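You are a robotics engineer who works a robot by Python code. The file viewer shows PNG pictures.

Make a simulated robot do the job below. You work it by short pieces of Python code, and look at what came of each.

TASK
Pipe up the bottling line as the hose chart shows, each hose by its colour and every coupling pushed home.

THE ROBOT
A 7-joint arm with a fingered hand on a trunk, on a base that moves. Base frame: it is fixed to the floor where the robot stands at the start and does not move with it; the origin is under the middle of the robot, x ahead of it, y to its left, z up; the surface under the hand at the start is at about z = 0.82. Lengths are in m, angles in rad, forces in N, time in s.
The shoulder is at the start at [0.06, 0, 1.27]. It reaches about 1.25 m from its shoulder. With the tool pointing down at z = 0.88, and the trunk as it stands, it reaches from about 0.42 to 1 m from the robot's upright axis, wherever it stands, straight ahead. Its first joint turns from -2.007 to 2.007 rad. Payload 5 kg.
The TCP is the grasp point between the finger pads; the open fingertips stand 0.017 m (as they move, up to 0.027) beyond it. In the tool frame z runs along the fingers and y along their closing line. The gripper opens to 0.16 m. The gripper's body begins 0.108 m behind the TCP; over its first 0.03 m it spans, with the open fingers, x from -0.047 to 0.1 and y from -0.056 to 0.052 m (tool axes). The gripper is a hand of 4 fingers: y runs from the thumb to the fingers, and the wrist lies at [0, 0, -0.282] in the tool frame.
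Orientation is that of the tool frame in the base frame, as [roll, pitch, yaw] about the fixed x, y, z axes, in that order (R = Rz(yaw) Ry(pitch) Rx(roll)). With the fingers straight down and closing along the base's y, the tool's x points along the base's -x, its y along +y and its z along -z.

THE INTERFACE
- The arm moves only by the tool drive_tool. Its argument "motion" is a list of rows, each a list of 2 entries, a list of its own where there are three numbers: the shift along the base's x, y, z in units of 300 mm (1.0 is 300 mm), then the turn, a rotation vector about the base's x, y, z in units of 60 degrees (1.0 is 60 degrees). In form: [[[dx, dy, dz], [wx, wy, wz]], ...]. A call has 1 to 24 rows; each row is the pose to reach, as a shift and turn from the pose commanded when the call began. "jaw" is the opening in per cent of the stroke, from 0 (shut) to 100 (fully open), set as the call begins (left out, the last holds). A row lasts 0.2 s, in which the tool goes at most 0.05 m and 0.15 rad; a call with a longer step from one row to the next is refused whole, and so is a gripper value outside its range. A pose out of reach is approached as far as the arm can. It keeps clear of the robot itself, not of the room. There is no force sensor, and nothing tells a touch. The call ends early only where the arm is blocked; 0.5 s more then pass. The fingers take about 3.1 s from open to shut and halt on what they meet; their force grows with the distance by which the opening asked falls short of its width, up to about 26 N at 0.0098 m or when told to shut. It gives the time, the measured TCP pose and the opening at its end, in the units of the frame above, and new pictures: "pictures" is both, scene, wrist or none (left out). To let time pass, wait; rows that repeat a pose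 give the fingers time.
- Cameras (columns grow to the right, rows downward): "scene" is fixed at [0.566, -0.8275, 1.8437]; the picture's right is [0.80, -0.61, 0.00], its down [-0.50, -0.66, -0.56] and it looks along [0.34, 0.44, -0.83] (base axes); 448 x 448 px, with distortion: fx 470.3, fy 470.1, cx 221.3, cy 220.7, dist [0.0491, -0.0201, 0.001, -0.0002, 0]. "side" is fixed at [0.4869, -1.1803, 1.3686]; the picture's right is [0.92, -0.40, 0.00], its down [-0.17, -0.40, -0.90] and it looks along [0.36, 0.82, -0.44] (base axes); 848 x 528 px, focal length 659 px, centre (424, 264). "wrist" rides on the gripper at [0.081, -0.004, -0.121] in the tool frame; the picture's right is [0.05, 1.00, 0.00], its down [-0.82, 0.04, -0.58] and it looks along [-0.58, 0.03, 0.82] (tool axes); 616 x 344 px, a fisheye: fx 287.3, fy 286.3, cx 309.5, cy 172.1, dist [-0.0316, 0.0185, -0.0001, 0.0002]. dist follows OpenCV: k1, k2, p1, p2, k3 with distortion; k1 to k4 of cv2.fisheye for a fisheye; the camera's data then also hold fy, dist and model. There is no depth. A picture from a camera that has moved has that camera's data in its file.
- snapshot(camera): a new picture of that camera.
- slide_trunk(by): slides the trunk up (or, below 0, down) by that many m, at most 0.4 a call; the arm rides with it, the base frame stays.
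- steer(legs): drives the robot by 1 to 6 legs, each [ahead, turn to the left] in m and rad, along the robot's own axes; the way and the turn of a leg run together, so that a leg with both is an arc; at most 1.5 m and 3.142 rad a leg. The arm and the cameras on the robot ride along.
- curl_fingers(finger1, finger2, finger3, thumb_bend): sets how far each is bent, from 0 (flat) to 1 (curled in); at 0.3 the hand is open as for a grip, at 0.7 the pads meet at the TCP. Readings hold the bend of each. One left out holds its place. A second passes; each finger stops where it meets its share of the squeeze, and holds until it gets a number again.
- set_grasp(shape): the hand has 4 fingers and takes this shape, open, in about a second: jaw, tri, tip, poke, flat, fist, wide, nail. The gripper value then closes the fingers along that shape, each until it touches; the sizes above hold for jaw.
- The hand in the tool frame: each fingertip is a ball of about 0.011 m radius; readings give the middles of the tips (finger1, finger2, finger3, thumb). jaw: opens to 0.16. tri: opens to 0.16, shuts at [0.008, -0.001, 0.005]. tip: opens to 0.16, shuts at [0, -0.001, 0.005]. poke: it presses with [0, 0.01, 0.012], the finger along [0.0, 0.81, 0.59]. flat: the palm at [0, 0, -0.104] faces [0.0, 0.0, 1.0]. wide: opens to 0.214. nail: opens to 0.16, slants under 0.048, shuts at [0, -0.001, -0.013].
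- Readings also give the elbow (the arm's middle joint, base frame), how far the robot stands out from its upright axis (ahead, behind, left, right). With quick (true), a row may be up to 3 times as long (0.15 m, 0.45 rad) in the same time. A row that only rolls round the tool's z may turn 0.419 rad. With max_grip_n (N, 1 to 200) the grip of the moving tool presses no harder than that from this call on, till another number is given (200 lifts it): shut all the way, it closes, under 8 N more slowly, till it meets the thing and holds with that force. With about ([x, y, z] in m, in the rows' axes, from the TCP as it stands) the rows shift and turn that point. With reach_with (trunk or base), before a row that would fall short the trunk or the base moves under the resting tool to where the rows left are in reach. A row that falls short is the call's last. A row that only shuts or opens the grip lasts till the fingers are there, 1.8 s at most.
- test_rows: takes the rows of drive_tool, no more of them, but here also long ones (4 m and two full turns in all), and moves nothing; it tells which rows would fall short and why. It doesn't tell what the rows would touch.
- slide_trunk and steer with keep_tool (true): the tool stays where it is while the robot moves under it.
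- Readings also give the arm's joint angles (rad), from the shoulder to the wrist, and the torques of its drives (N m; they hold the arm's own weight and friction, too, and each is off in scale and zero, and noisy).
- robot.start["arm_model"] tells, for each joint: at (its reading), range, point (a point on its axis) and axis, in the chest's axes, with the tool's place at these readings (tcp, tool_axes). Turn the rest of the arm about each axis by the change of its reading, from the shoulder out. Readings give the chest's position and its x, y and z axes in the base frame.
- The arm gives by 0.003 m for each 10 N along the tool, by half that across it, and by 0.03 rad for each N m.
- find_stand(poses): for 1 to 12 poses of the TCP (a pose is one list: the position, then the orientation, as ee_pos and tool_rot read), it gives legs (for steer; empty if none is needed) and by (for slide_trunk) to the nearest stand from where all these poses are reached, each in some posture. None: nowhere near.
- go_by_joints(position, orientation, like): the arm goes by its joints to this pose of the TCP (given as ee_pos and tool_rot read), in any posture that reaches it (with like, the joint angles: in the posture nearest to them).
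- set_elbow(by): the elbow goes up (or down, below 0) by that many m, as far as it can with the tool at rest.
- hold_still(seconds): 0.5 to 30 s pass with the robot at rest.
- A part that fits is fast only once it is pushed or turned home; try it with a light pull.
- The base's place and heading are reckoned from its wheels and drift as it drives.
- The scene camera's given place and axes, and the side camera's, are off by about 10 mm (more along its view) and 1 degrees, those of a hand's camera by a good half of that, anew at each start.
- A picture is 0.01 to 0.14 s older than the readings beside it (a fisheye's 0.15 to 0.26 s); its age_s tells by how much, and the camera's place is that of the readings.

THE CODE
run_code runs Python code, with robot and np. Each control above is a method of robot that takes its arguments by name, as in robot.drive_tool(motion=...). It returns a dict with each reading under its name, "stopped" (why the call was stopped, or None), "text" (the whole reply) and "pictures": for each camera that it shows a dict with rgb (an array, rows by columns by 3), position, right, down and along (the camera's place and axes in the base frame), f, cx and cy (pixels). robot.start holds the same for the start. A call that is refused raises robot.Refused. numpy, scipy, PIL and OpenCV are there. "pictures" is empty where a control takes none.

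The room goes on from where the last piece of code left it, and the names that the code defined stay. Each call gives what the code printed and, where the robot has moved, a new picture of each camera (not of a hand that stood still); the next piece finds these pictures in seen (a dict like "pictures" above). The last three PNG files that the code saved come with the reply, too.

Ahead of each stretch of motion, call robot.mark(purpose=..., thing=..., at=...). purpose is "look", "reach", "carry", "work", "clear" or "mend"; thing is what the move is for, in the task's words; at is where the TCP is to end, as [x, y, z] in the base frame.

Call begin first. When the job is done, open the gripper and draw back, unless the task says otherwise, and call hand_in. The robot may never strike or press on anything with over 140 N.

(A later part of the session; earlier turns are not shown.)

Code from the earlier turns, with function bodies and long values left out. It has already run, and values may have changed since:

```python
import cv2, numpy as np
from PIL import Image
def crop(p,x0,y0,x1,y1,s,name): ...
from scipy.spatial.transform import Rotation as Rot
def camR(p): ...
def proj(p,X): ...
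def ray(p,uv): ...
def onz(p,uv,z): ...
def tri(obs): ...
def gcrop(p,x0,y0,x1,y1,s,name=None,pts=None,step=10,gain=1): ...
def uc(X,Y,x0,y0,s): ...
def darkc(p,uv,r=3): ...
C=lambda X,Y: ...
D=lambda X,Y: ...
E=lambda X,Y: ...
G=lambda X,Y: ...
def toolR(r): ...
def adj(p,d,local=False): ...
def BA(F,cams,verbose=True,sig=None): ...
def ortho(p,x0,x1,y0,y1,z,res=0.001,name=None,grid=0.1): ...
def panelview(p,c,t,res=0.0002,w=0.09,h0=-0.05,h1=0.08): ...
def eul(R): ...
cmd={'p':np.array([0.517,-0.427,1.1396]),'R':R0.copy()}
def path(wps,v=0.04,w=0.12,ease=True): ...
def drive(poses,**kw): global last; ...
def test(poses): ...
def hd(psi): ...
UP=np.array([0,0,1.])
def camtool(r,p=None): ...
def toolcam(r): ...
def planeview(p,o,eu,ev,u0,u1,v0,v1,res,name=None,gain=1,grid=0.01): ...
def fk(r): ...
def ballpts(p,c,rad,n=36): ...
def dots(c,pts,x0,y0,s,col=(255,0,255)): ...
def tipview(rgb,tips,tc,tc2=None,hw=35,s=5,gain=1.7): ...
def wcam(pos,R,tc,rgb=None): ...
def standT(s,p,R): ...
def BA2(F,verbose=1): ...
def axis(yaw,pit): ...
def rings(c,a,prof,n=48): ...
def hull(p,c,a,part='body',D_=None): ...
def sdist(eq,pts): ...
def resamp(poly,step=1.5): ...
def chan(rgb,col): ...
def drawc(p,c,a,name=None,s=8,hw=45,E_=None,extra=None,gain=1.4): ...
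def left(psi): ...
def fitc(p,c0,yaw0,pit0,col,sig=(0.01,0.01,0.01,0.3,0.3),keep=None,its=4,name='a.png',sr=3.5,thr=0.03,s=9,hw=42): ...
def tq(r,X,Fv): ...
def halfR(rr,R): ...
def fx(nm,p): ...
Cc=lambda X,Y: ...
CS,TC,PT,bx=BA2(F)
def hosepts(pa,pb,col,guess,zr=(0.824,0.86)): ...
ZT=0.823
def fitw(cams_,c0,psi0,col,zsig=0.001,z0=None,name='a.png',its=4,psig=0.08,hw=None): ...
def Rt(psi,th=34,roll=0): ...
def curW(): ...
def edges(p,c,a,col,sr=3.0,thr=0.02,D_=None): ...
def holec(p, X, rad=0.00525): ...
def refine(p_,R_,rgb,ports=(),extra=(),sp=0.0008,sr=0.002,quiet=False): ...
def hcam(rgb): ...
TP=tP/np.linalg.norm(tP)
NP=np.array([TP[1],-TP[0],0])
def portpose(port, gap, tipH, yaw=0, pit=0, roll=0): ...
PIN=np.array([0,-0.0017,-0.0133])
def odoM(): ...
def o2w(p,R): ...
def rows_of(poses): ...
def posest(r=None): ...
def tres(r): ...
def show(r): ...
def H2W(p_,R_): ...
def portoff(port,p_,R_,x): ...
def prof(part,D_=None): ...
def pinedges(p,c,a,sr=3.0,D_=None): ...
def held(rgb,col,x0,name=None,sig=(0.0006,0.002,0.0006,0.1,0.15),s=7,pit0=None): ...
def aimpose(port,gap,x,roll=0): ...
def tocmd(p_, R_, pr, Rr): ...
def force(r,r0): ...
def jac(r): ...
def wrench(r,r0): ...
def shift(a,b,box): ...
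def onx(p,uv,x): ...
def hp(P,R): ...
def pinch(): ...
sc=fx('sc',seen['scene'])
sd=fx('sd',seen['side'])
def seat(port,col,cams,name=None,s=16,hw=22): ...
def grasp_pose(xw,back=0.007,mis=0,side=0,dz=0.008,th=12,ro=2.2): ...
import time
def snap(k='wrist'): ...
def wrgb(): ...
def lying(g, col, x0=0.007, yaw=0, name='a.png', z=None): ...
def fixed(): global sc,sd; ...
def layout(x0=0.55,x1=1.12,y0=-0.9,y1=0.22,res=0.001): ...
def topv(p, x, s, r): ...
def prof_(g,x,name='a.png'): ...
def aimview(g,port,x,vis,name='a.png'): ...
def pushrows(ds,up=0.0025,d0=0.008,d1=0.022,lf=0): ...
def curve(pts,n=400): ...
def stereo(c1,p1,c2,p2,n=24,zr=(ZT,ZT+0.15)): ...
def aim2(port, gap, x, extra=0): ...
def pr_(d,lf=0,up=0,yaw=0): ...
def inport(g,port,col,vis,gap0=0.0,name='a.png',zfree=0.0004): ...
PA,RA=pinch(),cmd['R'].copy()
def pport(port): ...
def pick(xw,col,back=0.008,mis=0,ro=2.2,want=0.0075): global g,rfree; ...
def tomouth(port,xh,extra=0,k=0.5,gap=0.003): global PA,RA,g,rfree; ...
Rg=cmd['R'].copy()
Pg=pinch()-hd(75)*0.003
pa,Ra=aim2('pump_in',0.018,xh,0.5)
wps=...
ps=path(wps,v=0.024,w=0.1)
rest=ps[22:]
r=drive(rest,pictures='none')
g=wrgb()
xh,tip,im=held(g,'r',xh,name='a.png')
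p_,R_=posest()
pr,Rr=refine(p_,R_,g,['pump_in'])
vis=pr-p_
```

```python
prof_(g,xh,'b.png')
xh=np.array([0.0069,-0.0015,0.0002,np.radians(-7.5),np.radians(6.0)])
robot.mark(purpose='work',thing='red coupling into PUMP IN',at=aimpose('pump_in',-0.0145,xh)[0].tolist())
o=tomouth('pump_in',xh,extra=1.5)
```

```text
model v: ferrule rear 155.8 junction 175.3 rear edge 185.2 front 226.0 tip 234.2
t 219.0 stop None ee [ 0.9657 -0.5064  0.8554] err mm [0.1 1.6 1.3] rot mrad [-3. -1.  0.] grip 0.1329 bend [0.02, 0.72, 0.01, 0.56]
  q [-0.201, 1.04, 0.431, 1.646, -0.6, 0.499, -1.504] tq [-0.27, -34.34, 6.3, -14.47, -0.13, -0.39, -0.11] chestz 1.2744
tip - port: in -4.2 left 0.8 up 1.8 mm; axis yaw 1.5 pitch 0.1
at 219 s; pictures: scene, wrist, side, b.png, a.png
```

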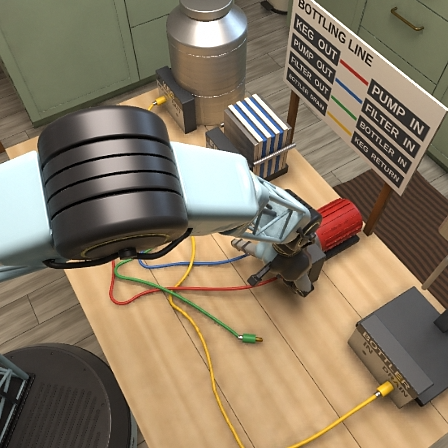

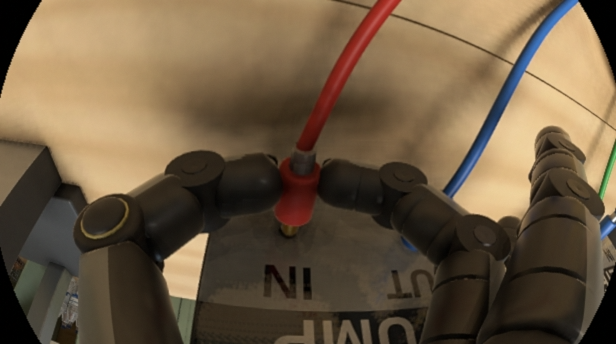

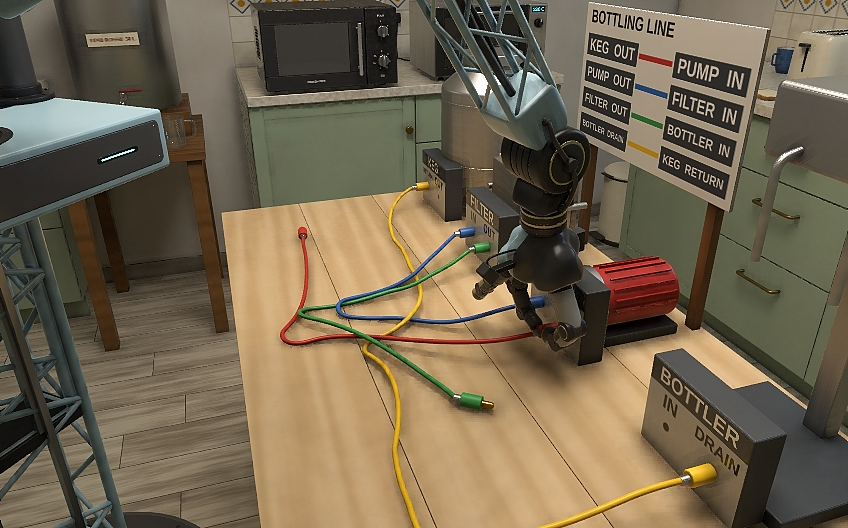

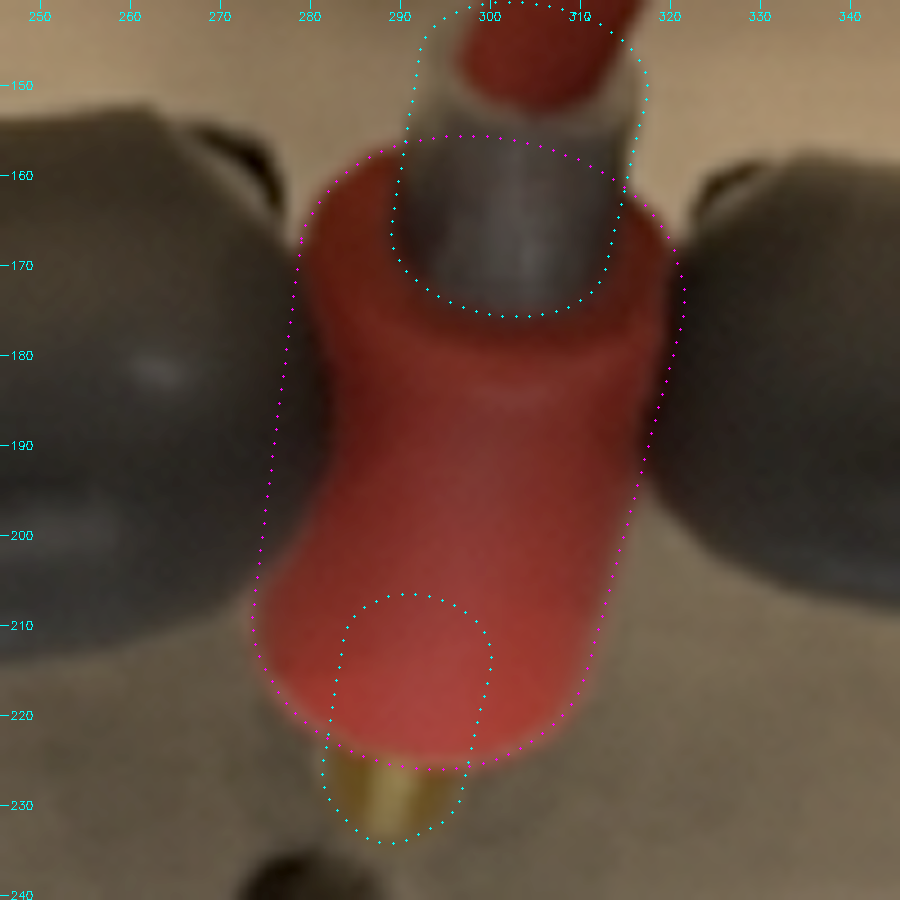

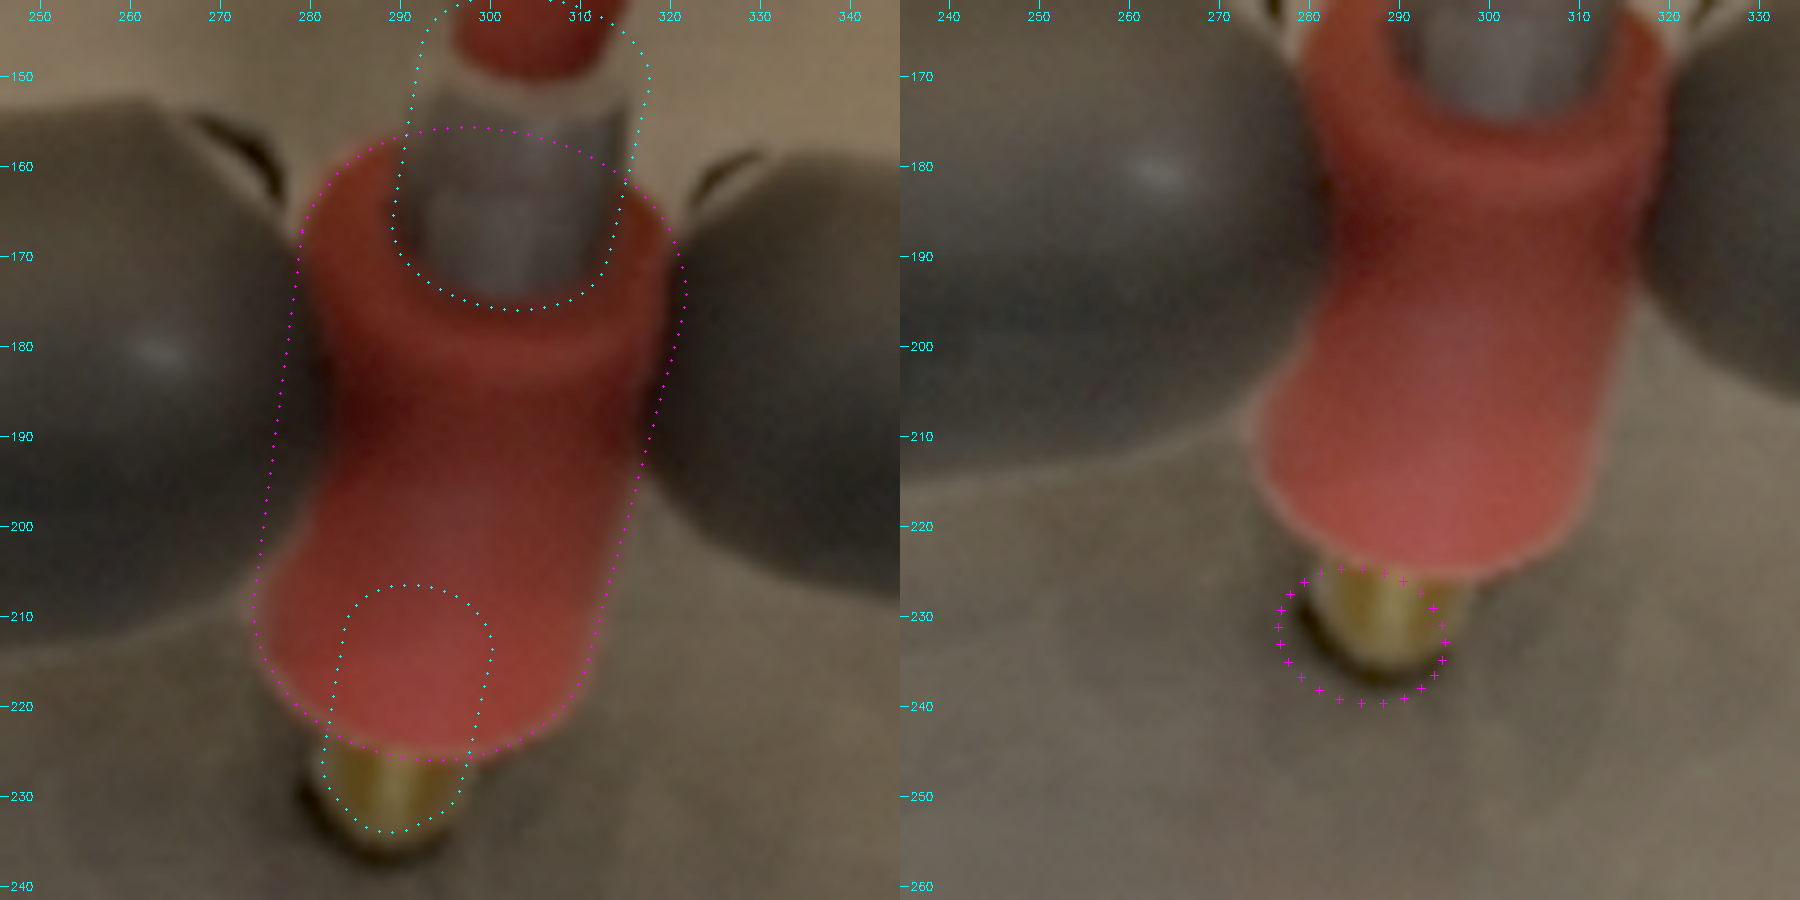

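```python
xh[4]=np.radians(8)
rfree=drive([pr_(0.001,-0.0003,-0.0028)],pictures='none')
time.sleep(0.35);g=wrgb();p_,R_=posest();portoff('pump_in',p_+vis,R_,xh);aimview(g,'pump_in',xh,vis)
```

```text
t 219.8 stop None ee [ 0.9663 -0.508   0.8524] err mm [-0.3  0.4  1.1] rot mrad [-3. -1.  0.] grip 0.1329 bend [0.02, 0.72, 0.01, 0.56]
  q [-0.202, 1.045, 0.429, 1.641, -0.602, 0.497, -1.504] tq [-0.58, -35.36, 7.62, -13.96, -0.15, -0.43, -0.09] chestz 1.2744
tip - port: in -3.4 left -0.7 up -0.2 mm; axis yaw 1.5 pitch 2.1
at 220 s; pictures: scene, wrist, side, a.png
```

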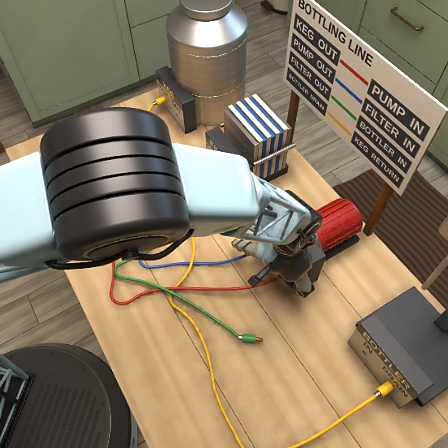

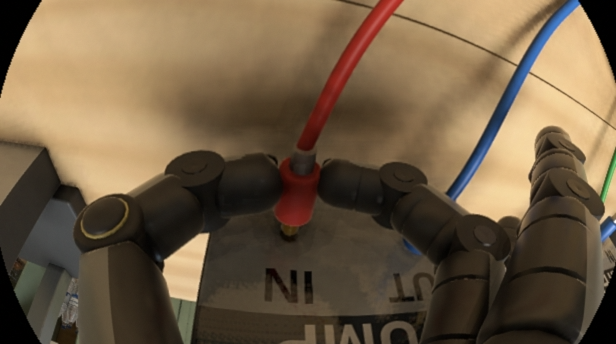

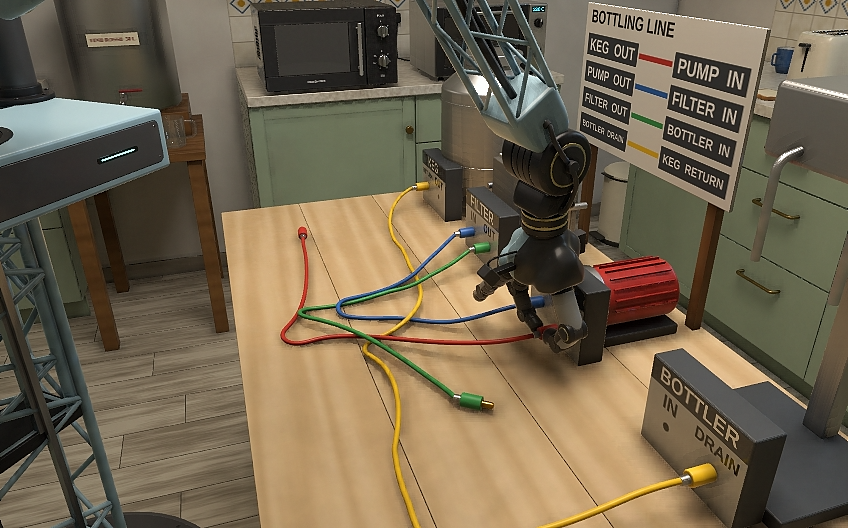

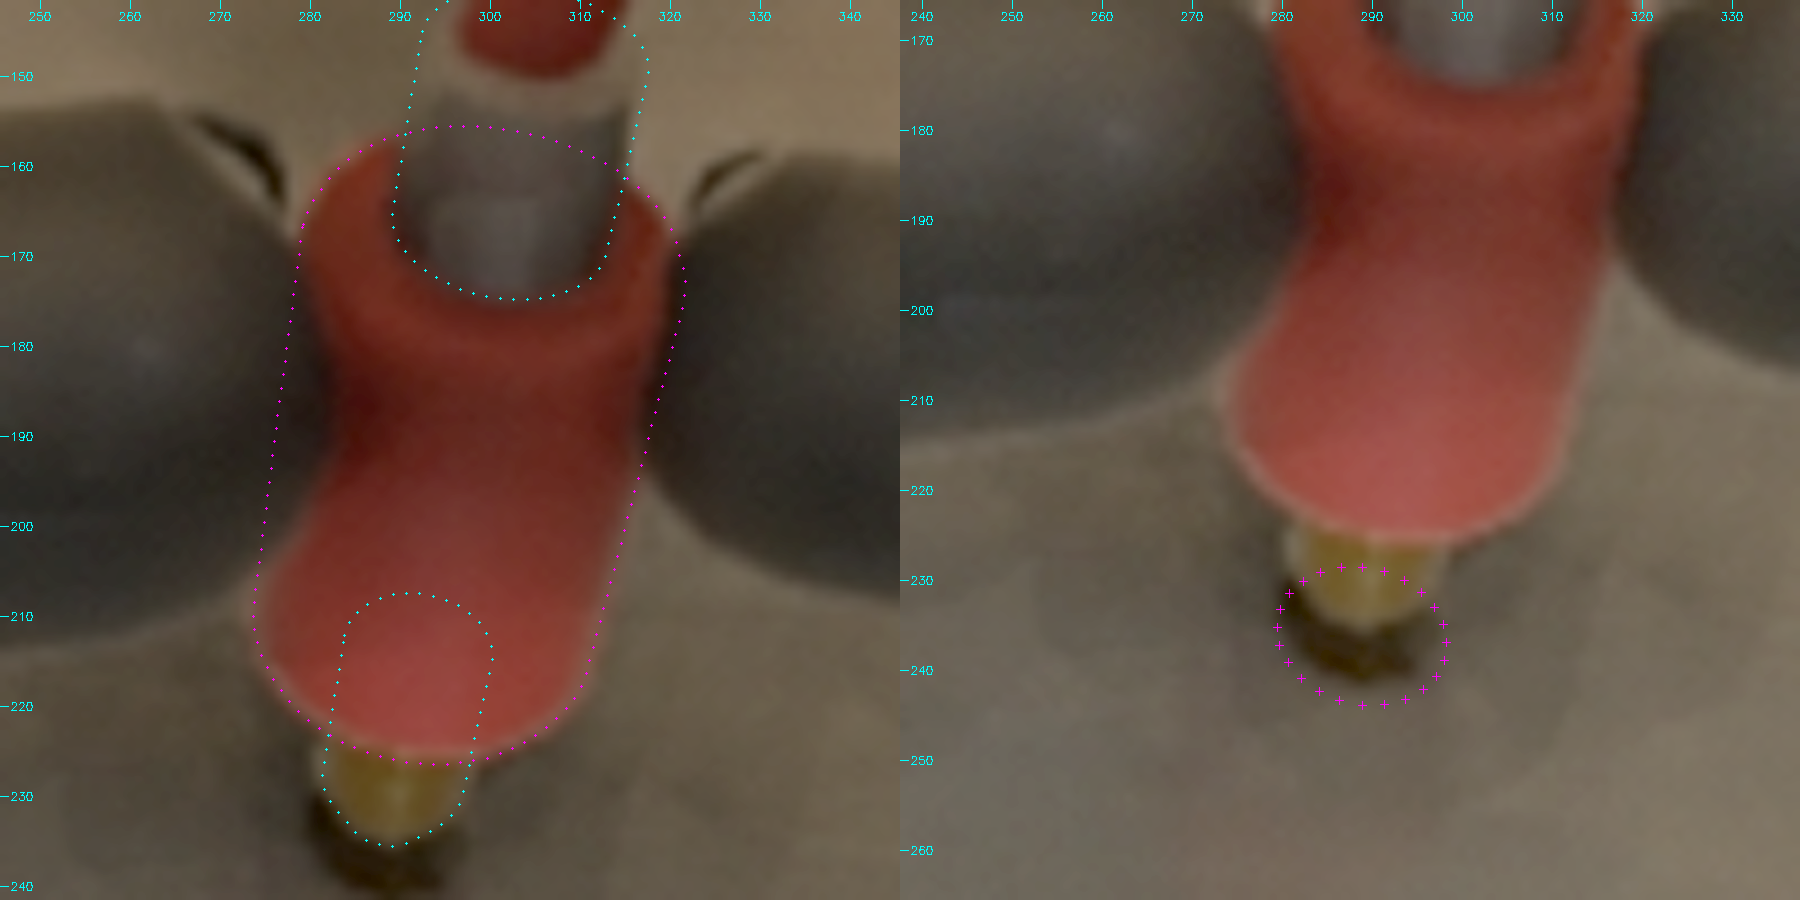

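```python
def pr2(d,lf=0,up=0,back=0): return hp(PA+NP*d+TP*lf+UP*up,Rot.from_rotvec(-np.radians(back)*TP).as_matrix()@RA)
rows=[pr2(0.005,0,-0.0028,0),pr2(0.0085,0.0003,-0.002,1),pr2(0.0115,0.0006,-0.001,3),pr2(0.0145,0.0008,0,5),pr2(0.0175,0.001,0.0006,6.5),pr2(0.020,0.001,0.001,7),pr2(0.0225,0.001,0.001,7)]
print((rows[-1][1][:,2]).round(3),RA[:,2].round(3))
r=drive(rows,pictures='none');wrench(r,rfree)
time.sleep(0.3);g=wrgb();pport('pump_in');x_=inport(g,'pump_in','r',vis,0.002,name='b.png');aimview(g,'pump_in',xh,vis);fixed();gcrop(sd,470,230,640,380,7,'c.png',gain=1.5);
```

```text
[ 0.223  0.047 -0.974] [ 0.103  0.059 -0.993]
t 221.6 stop None ee [ 0.9867 -0.5092  0.8553] err mm [-3.   0.3  0. ] rot mrad [ 1.  2. -3.] grip 0.1327 bend [0.02, 0.73, 0.01, 0.57]
  q [-0.215, 1.028, 0.396, 1.679, -0.635, 0.346, -1.47] tq [-2.35, -36.4, 9.26, -21.6, -0.14, -4.16, -0.17] chestz 1.2757
F(in,left,up) [-16.5   2.2   5.5] M about pinch [-1.54 -0.7  -0.39] d [-1.8 -1.2  2.  -7.6  0.1 -3.4 -0.1]
pinch from port (in,left,up) [-20.5  -0.2   2. ]
gap 6.1 left -0.3 up 0.3 yaw 2.4 pit 0.3 | centre from pinch (in,left,up) [-0.  -0.2 -1.6] 97
at 222 s; pictures: scene, wrist, side, b.png, a.png, c.png
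```

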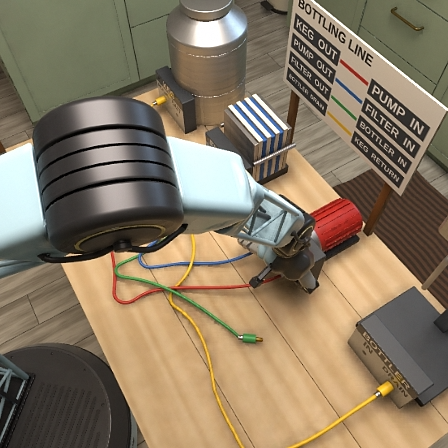

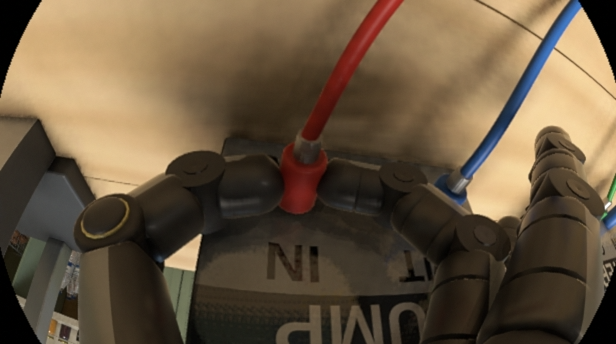

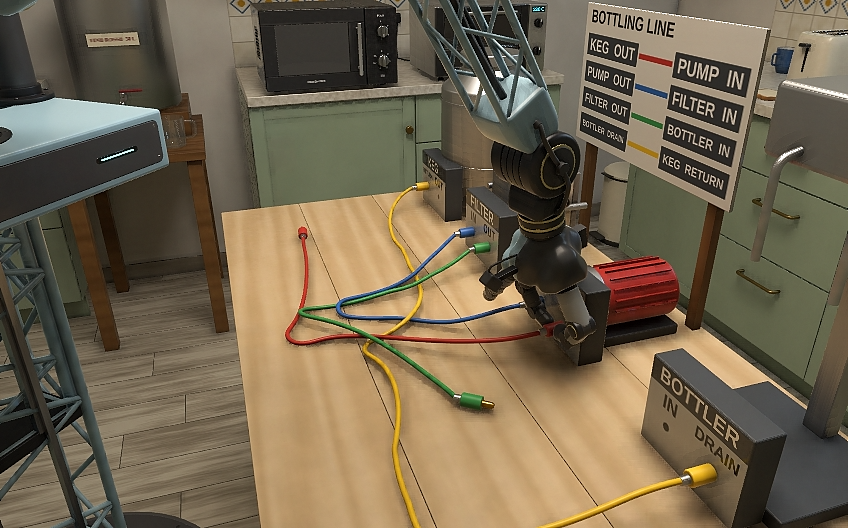

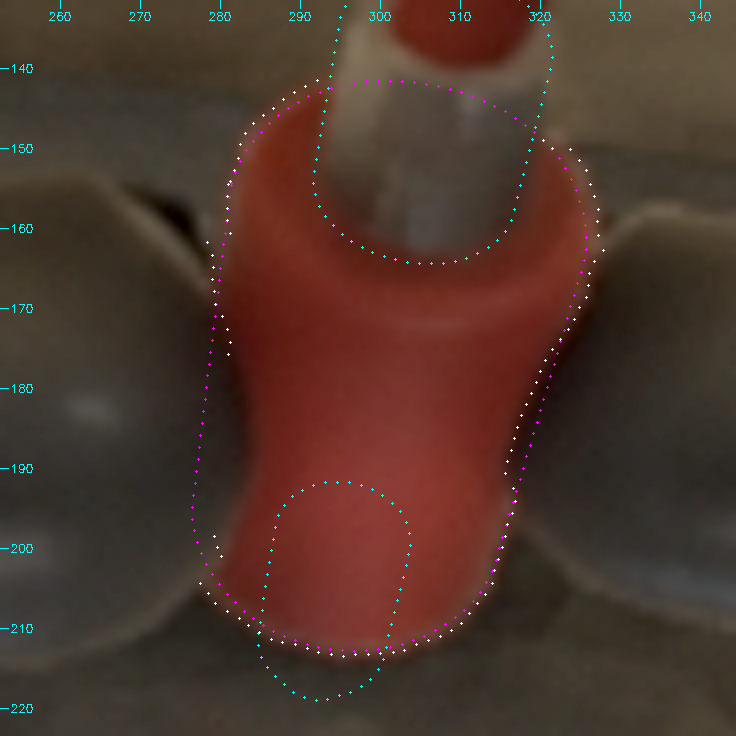

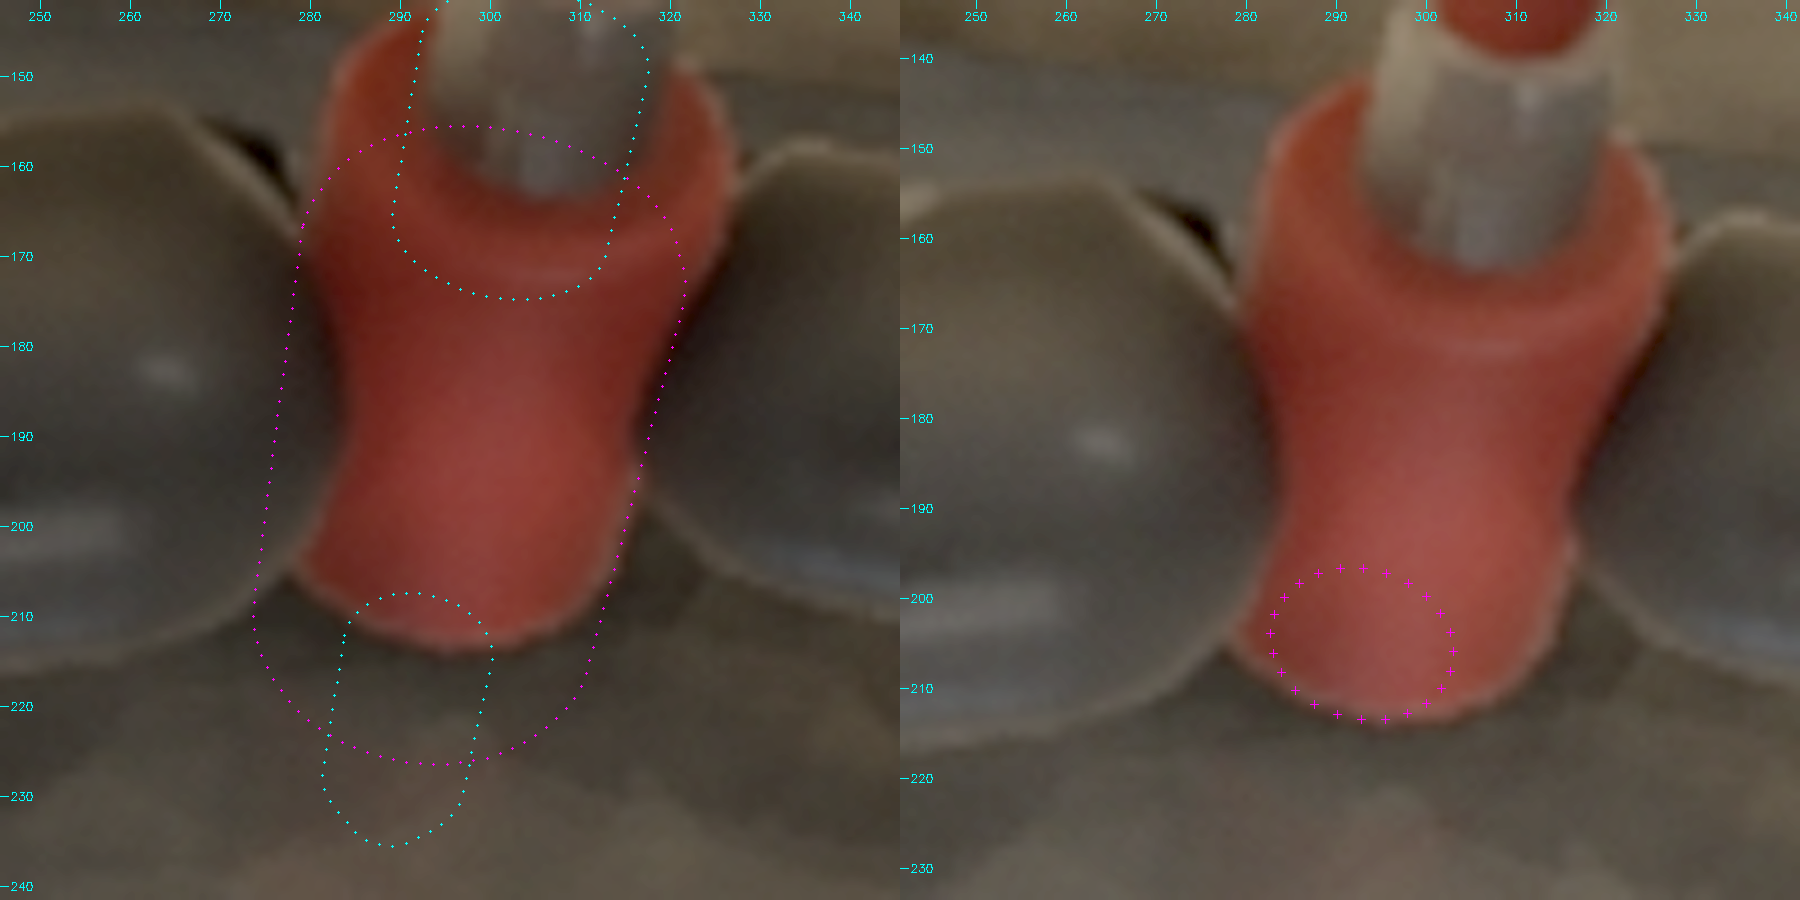

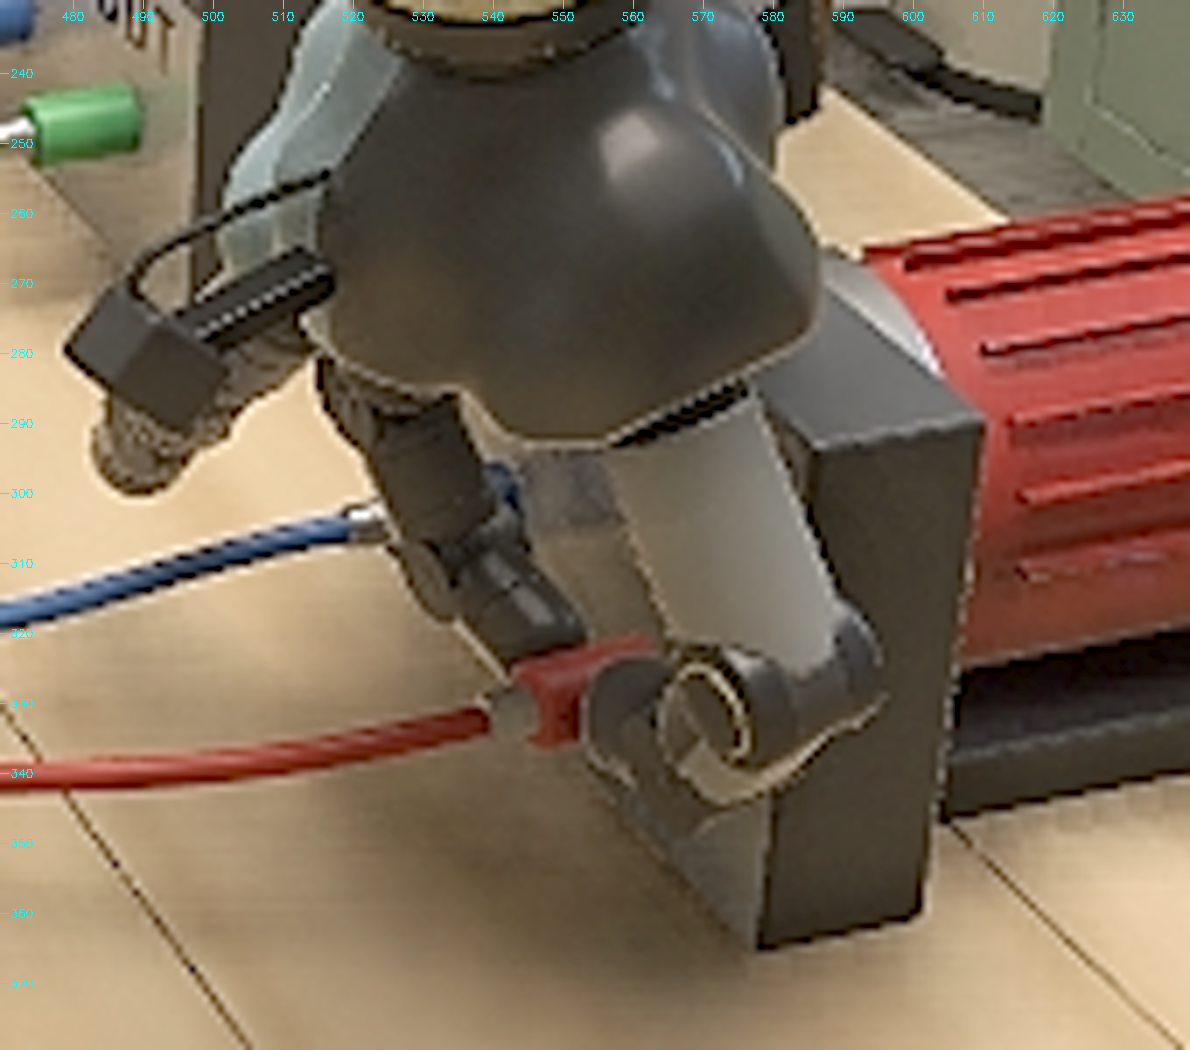

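```python
robot.mark(purpose='work',thing='push red coupling home in PUMP IN',at=pr2(0.002,0.001,0,7)[0].tolist())
drive([pr2(0.0195,0.001,0.0005,7)],pictures='none')
drive([pr2(0.0195,0.001,0.0005,7)],jaw=15,pictures='none')
r=drive([pr2(0.015,0.0012,0,7),pr2(0.006,0.0012,-0.0005,6.5),pr2(-0.002,0.0012,-0.001,6),pr2(-0.005,0.0012,-0.001,6)],pictures='none');rfree=r
time.sleep(0.3);g=wrgb();x_=inport(g,'pump_in','r',vis,0.006);pport('pump_in');
```

```text
t 222.0 stop None ee [ 0.9864 -0.5091  0.8555] err mm [-0.3  0.   0.7] rot mrad [-3. -2. -2.] grip 0.1327 bend [0.02, 0.73, 0.01, 0.57]
  q [-0.215, 1.025, 0.396, 1.682, -0.635, 0.34, -1.468] tq [-1.56, -34.71, 7.86, -15.08, -0.14, -1.89, -0.09] chestz 1.2757
t 223.5 stop None ee [ 0.9873 -0.5087  0.8545] err mm [ 0.6  0.4 -0.3] rot mrad [-3. -1.  0.] grip 0.0245 bend [0.04, 0.69, 0.01, 0.54]
  q [-0.215, 1.028, 0.398, 1.679, -0.637, 0.342, -1.471] tq [-0.84, -35.35, 7.28, -13.11, -0.02, -0.58, -0.01] chestz 1.2754
t 224.7 stop None ee [ 0.9633 -0.5068  0.8545] err mm [ 1.2 -0.4  1.3] rot mrad [-4. -2.  1.] grip 0.0245 bend [0.02, 0.7, 0.01, 0.54]
  q [-0.209, 1.004, 0.384, 1.737, -0.642, 0.321, -1.461] tq [-0.2, -34.03, 6.97, -12.5, -0.05, -0.45, -0.03] chestz 1.2754
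gap 7.6 left 0.1 up 0.3 yaw -1.0 pit 0.2 | centre from pinch (in,left,up) [21.7  0.3 -0.9] 93
pinch from port (in,left,up) [-43.9  -0.2   1.2]
at 225 s; pictures: scene, wrist, side, a.png
```

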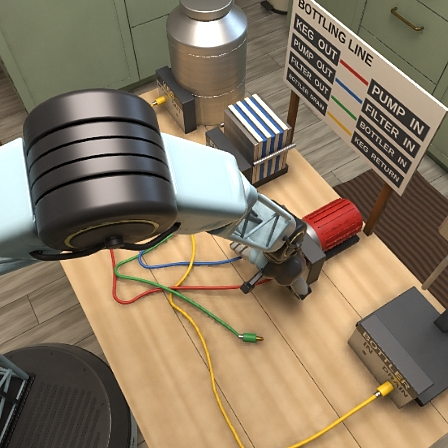

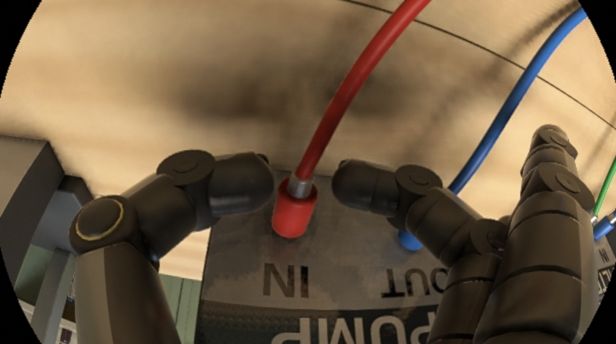

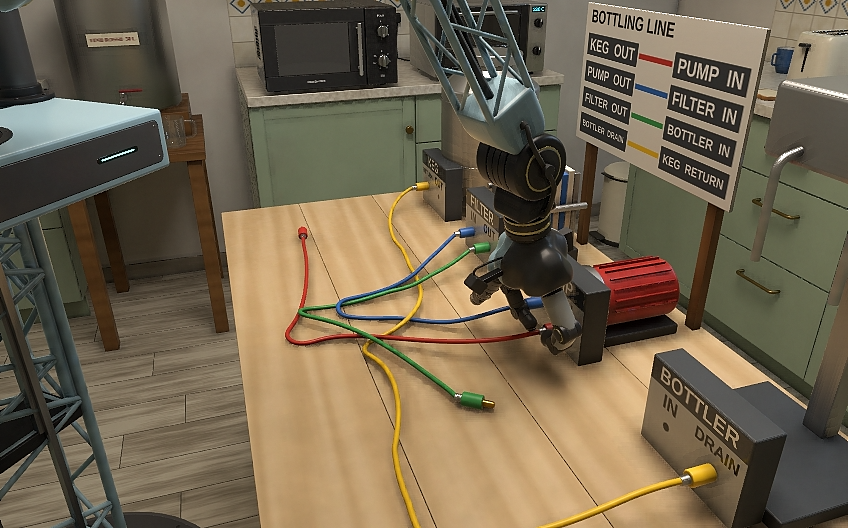

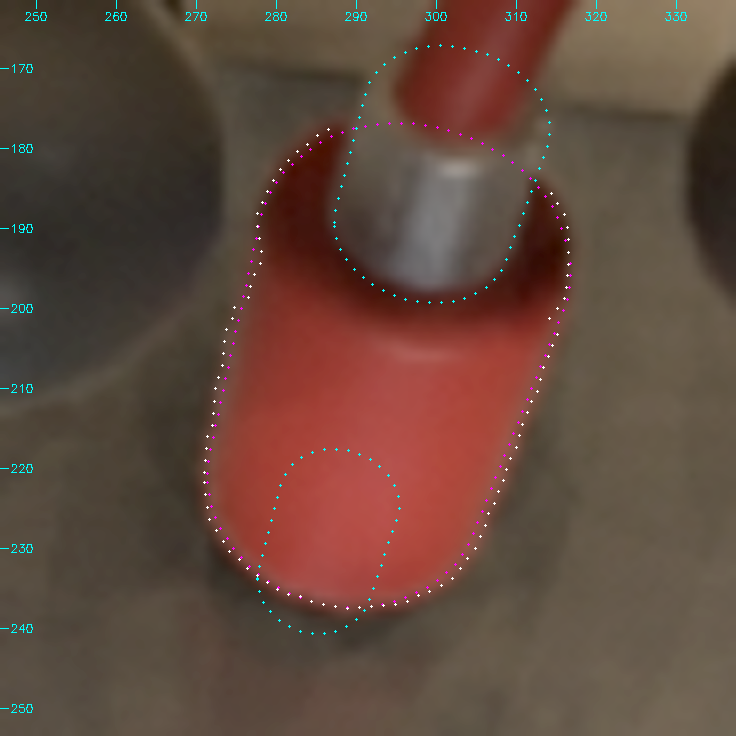

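```python
r=drive([pr2(-0.006,0.0015,-0.0005,6)]*6,jaw=0,pictures='none')
r=robot.curl_fingers(finger1=0,finger3=0);last=r;rfree=r;show(r)
time.sleep(0.2);g0=wrgb();v0=pport('pump_in')
r=drive([pr2(d,l,u,6) for d,l,u in((-0.003,0.0017,0.0005),(0,0.002,0.0015),(0.003,0.0022,0.0023),(0.0055,0.0022,0.0027),(0.0075,0.0022,0.0027))],pictures='none');wrench(r,rfree);v1=pport('pump_in')
time.sleep(0.3);g=wrgb();fixed()
Image.fromarray(np.hstack([gcrop({'rgb':g0},220,130,380,320,5,gain=1.4),gcrop({'rgb':g},220,130,380,320,5,gain=1.4)])).save('c.png');seat('pump_in','r',[sd],'b.png',s=10,hw=28);
```

```text
t 226.3 stop None ee [ 0.9616 -0.5052  0.8553] err mm [0.4 0.8 1.6] rot mrad [-3. -3. -1.] grip 0.0027 bend [0.14, 0.75, 0.1, 0.86]
  q [-0.211, 1.002, 0.382, 1.74, -0.641, 0.321, -1.459] tq [-0.32, -34.9, 6.57, -14.04, -0.08, -1.01, -0.12] chestz 1.2754
t 227.4 stop None ee [ 0.9615 -0.5053  0.8556] err mm [0.3 0.7 1.9] rot mrad [-3. -3. -1.] grip 0.1179 bend [0.11, 0.74, 0.0, 0.86]
  q [-0.209, 1.0, 0.384, 1.74, -0.641, 0.321, -1.459] tq [-0.1, -34.5, 6.77, -14.12, -0.11, -1.01, -0.13] chestz 1.2754
pinch from port (in,left,up) [-45.8   1.1   2.3]
t 228.7 stop None ee [ 0.9691 -0.5082  0.8562] err mm [-5.6 -1.5 -0.7] rot mrad [-3.  2. -4.] grip 0.125 bend [0.04, 0.74, 0.0, 0.86]
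  q [-0.211, 1.011, 0.391, 1.716, -0.635, 0.344, -1.463] tq [-2.88, -39.8, 10.39, -28.91, -0.53, -7.63, -0.22] chestz 1.274
F(in,left,up) [-26.7   3.    6.8] M about pinch [-1.15  0.15 -0.13] d [ -2.8  -5.    3.5 -14.6  -0.4  -6.6  -0.1]
pinch from port (in,left,up) [-37.9  -1.    2.9]
at 229 s; pictures: scene, wrist, side, c.png, b.png
```

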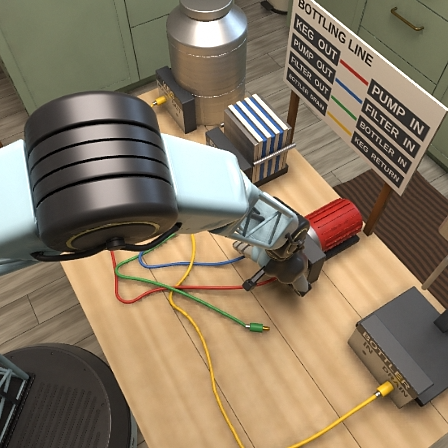

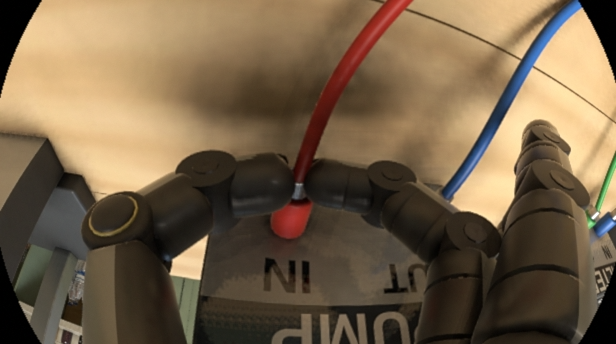

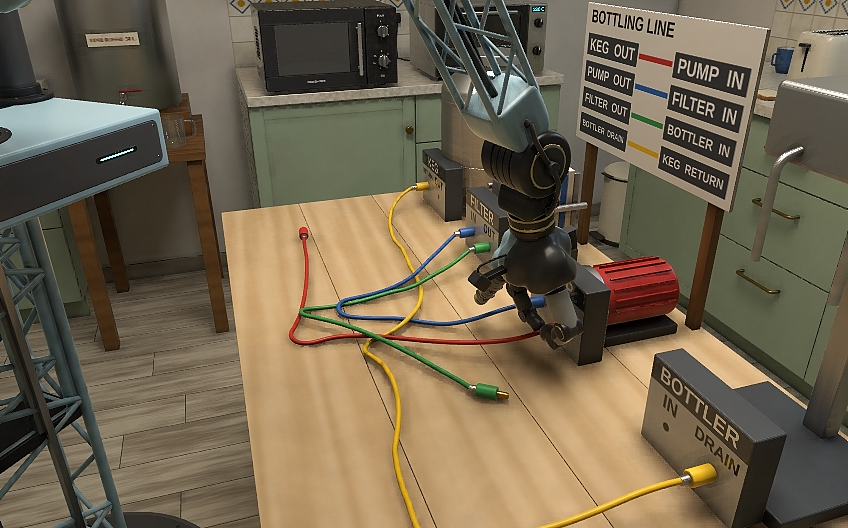

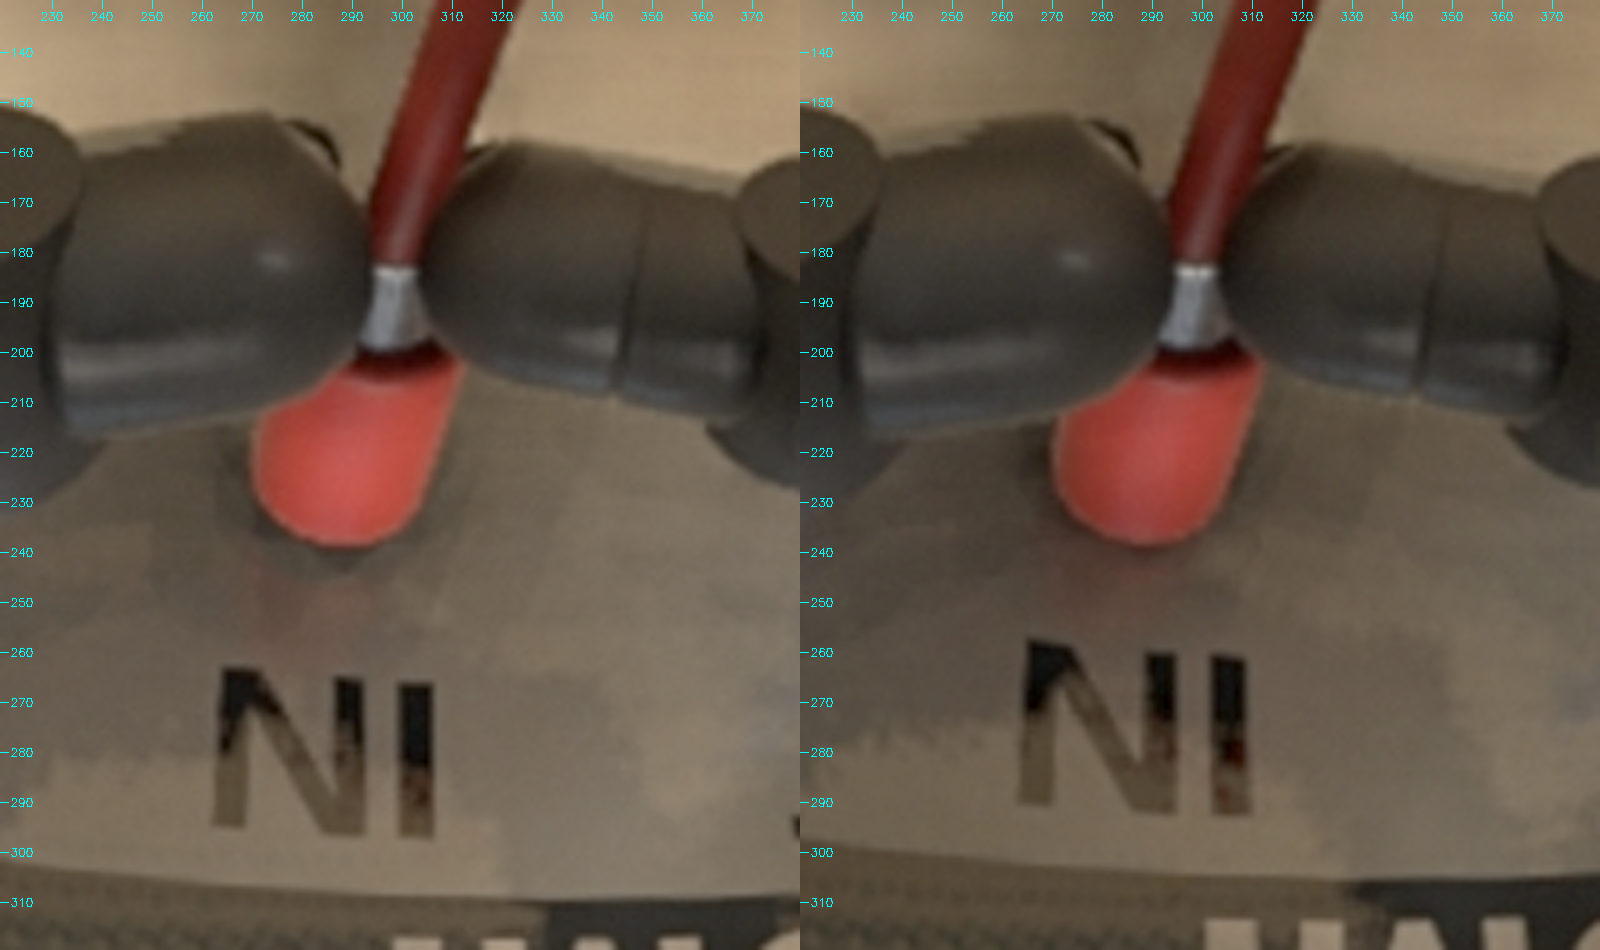

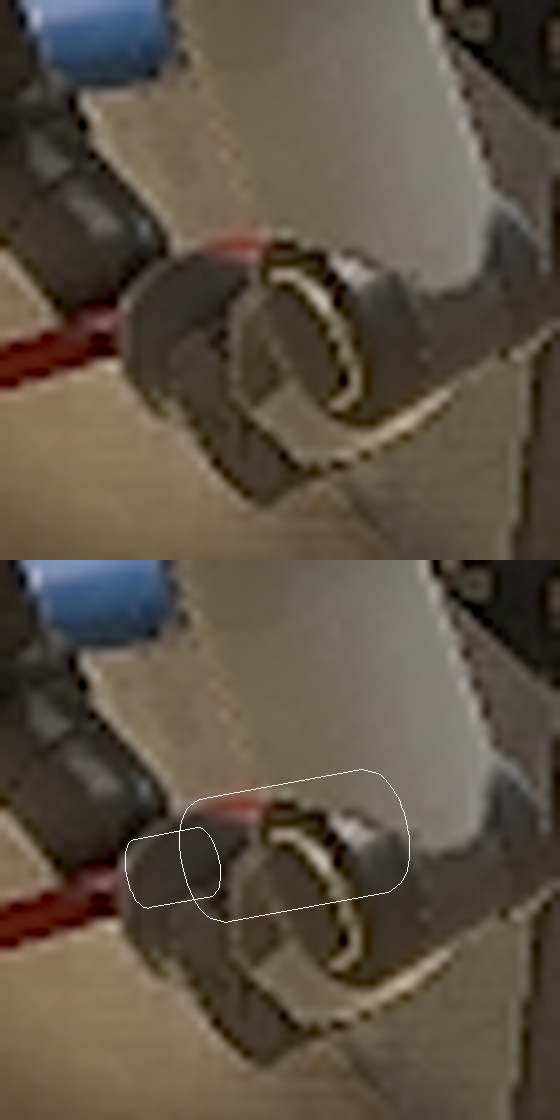

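```python
r=drive([pr2(0.002,0.0018,0.0012,6),pr2(-0.003,0.0015,0.0005,6)],pictures='none');wrench(r,rfree);pport('pump_in')
time.sleep(0.3);g1=wrgb();print(shift({'rgb':g},{'rgb':g1},(250,250,325,300)),shift({'rgb':g},{'rgb':g1},(268,212,312,246)))
layout()
a=ortho(sc,0.76,0.94,-0.66,-0.46,ZT+0.009,0.0003,grid=0.02);b=ortho(sd,0.76,0.94,-0.66,-0.46,ZT+0.009,0.0003,grid=0.02)
Image.fromarray(np.hstack([a,b])).save('c.png');gcrop(sd,270,270,450,390,8,'a.png');
```

```text
t 229.4 stop None ee [ 0.9668 -0.5058  0.8547] err mm [ 2.6  0.5 -0. ] rot mrad [-2. -4.  2.] grip 0.1259 bend [0.03, 0.74, 0.0, 0.86]
  q [-0.211, 1.005, 0.386, 1.73, -0.641, 0.325, -1.459] tq [0.93, -30.21, 5.1, -7.27, -0.04, 1.72, -0.2] chestz 1.2746
F(in,left,up) [10.8 -1.4  0.7] M about pinch [ 0.39  0.09 -0.04] d [ 1.   4.4 -1.7  6.9  0.1  2.7 -0.1]
pinch from port (in,left,up) [-40.5   1.2   1.4]
[-1.71  0.61] [-1.2   0.77]
at 229 s; pictures: scene, wrist, side, b.png, c.png, a.png
```

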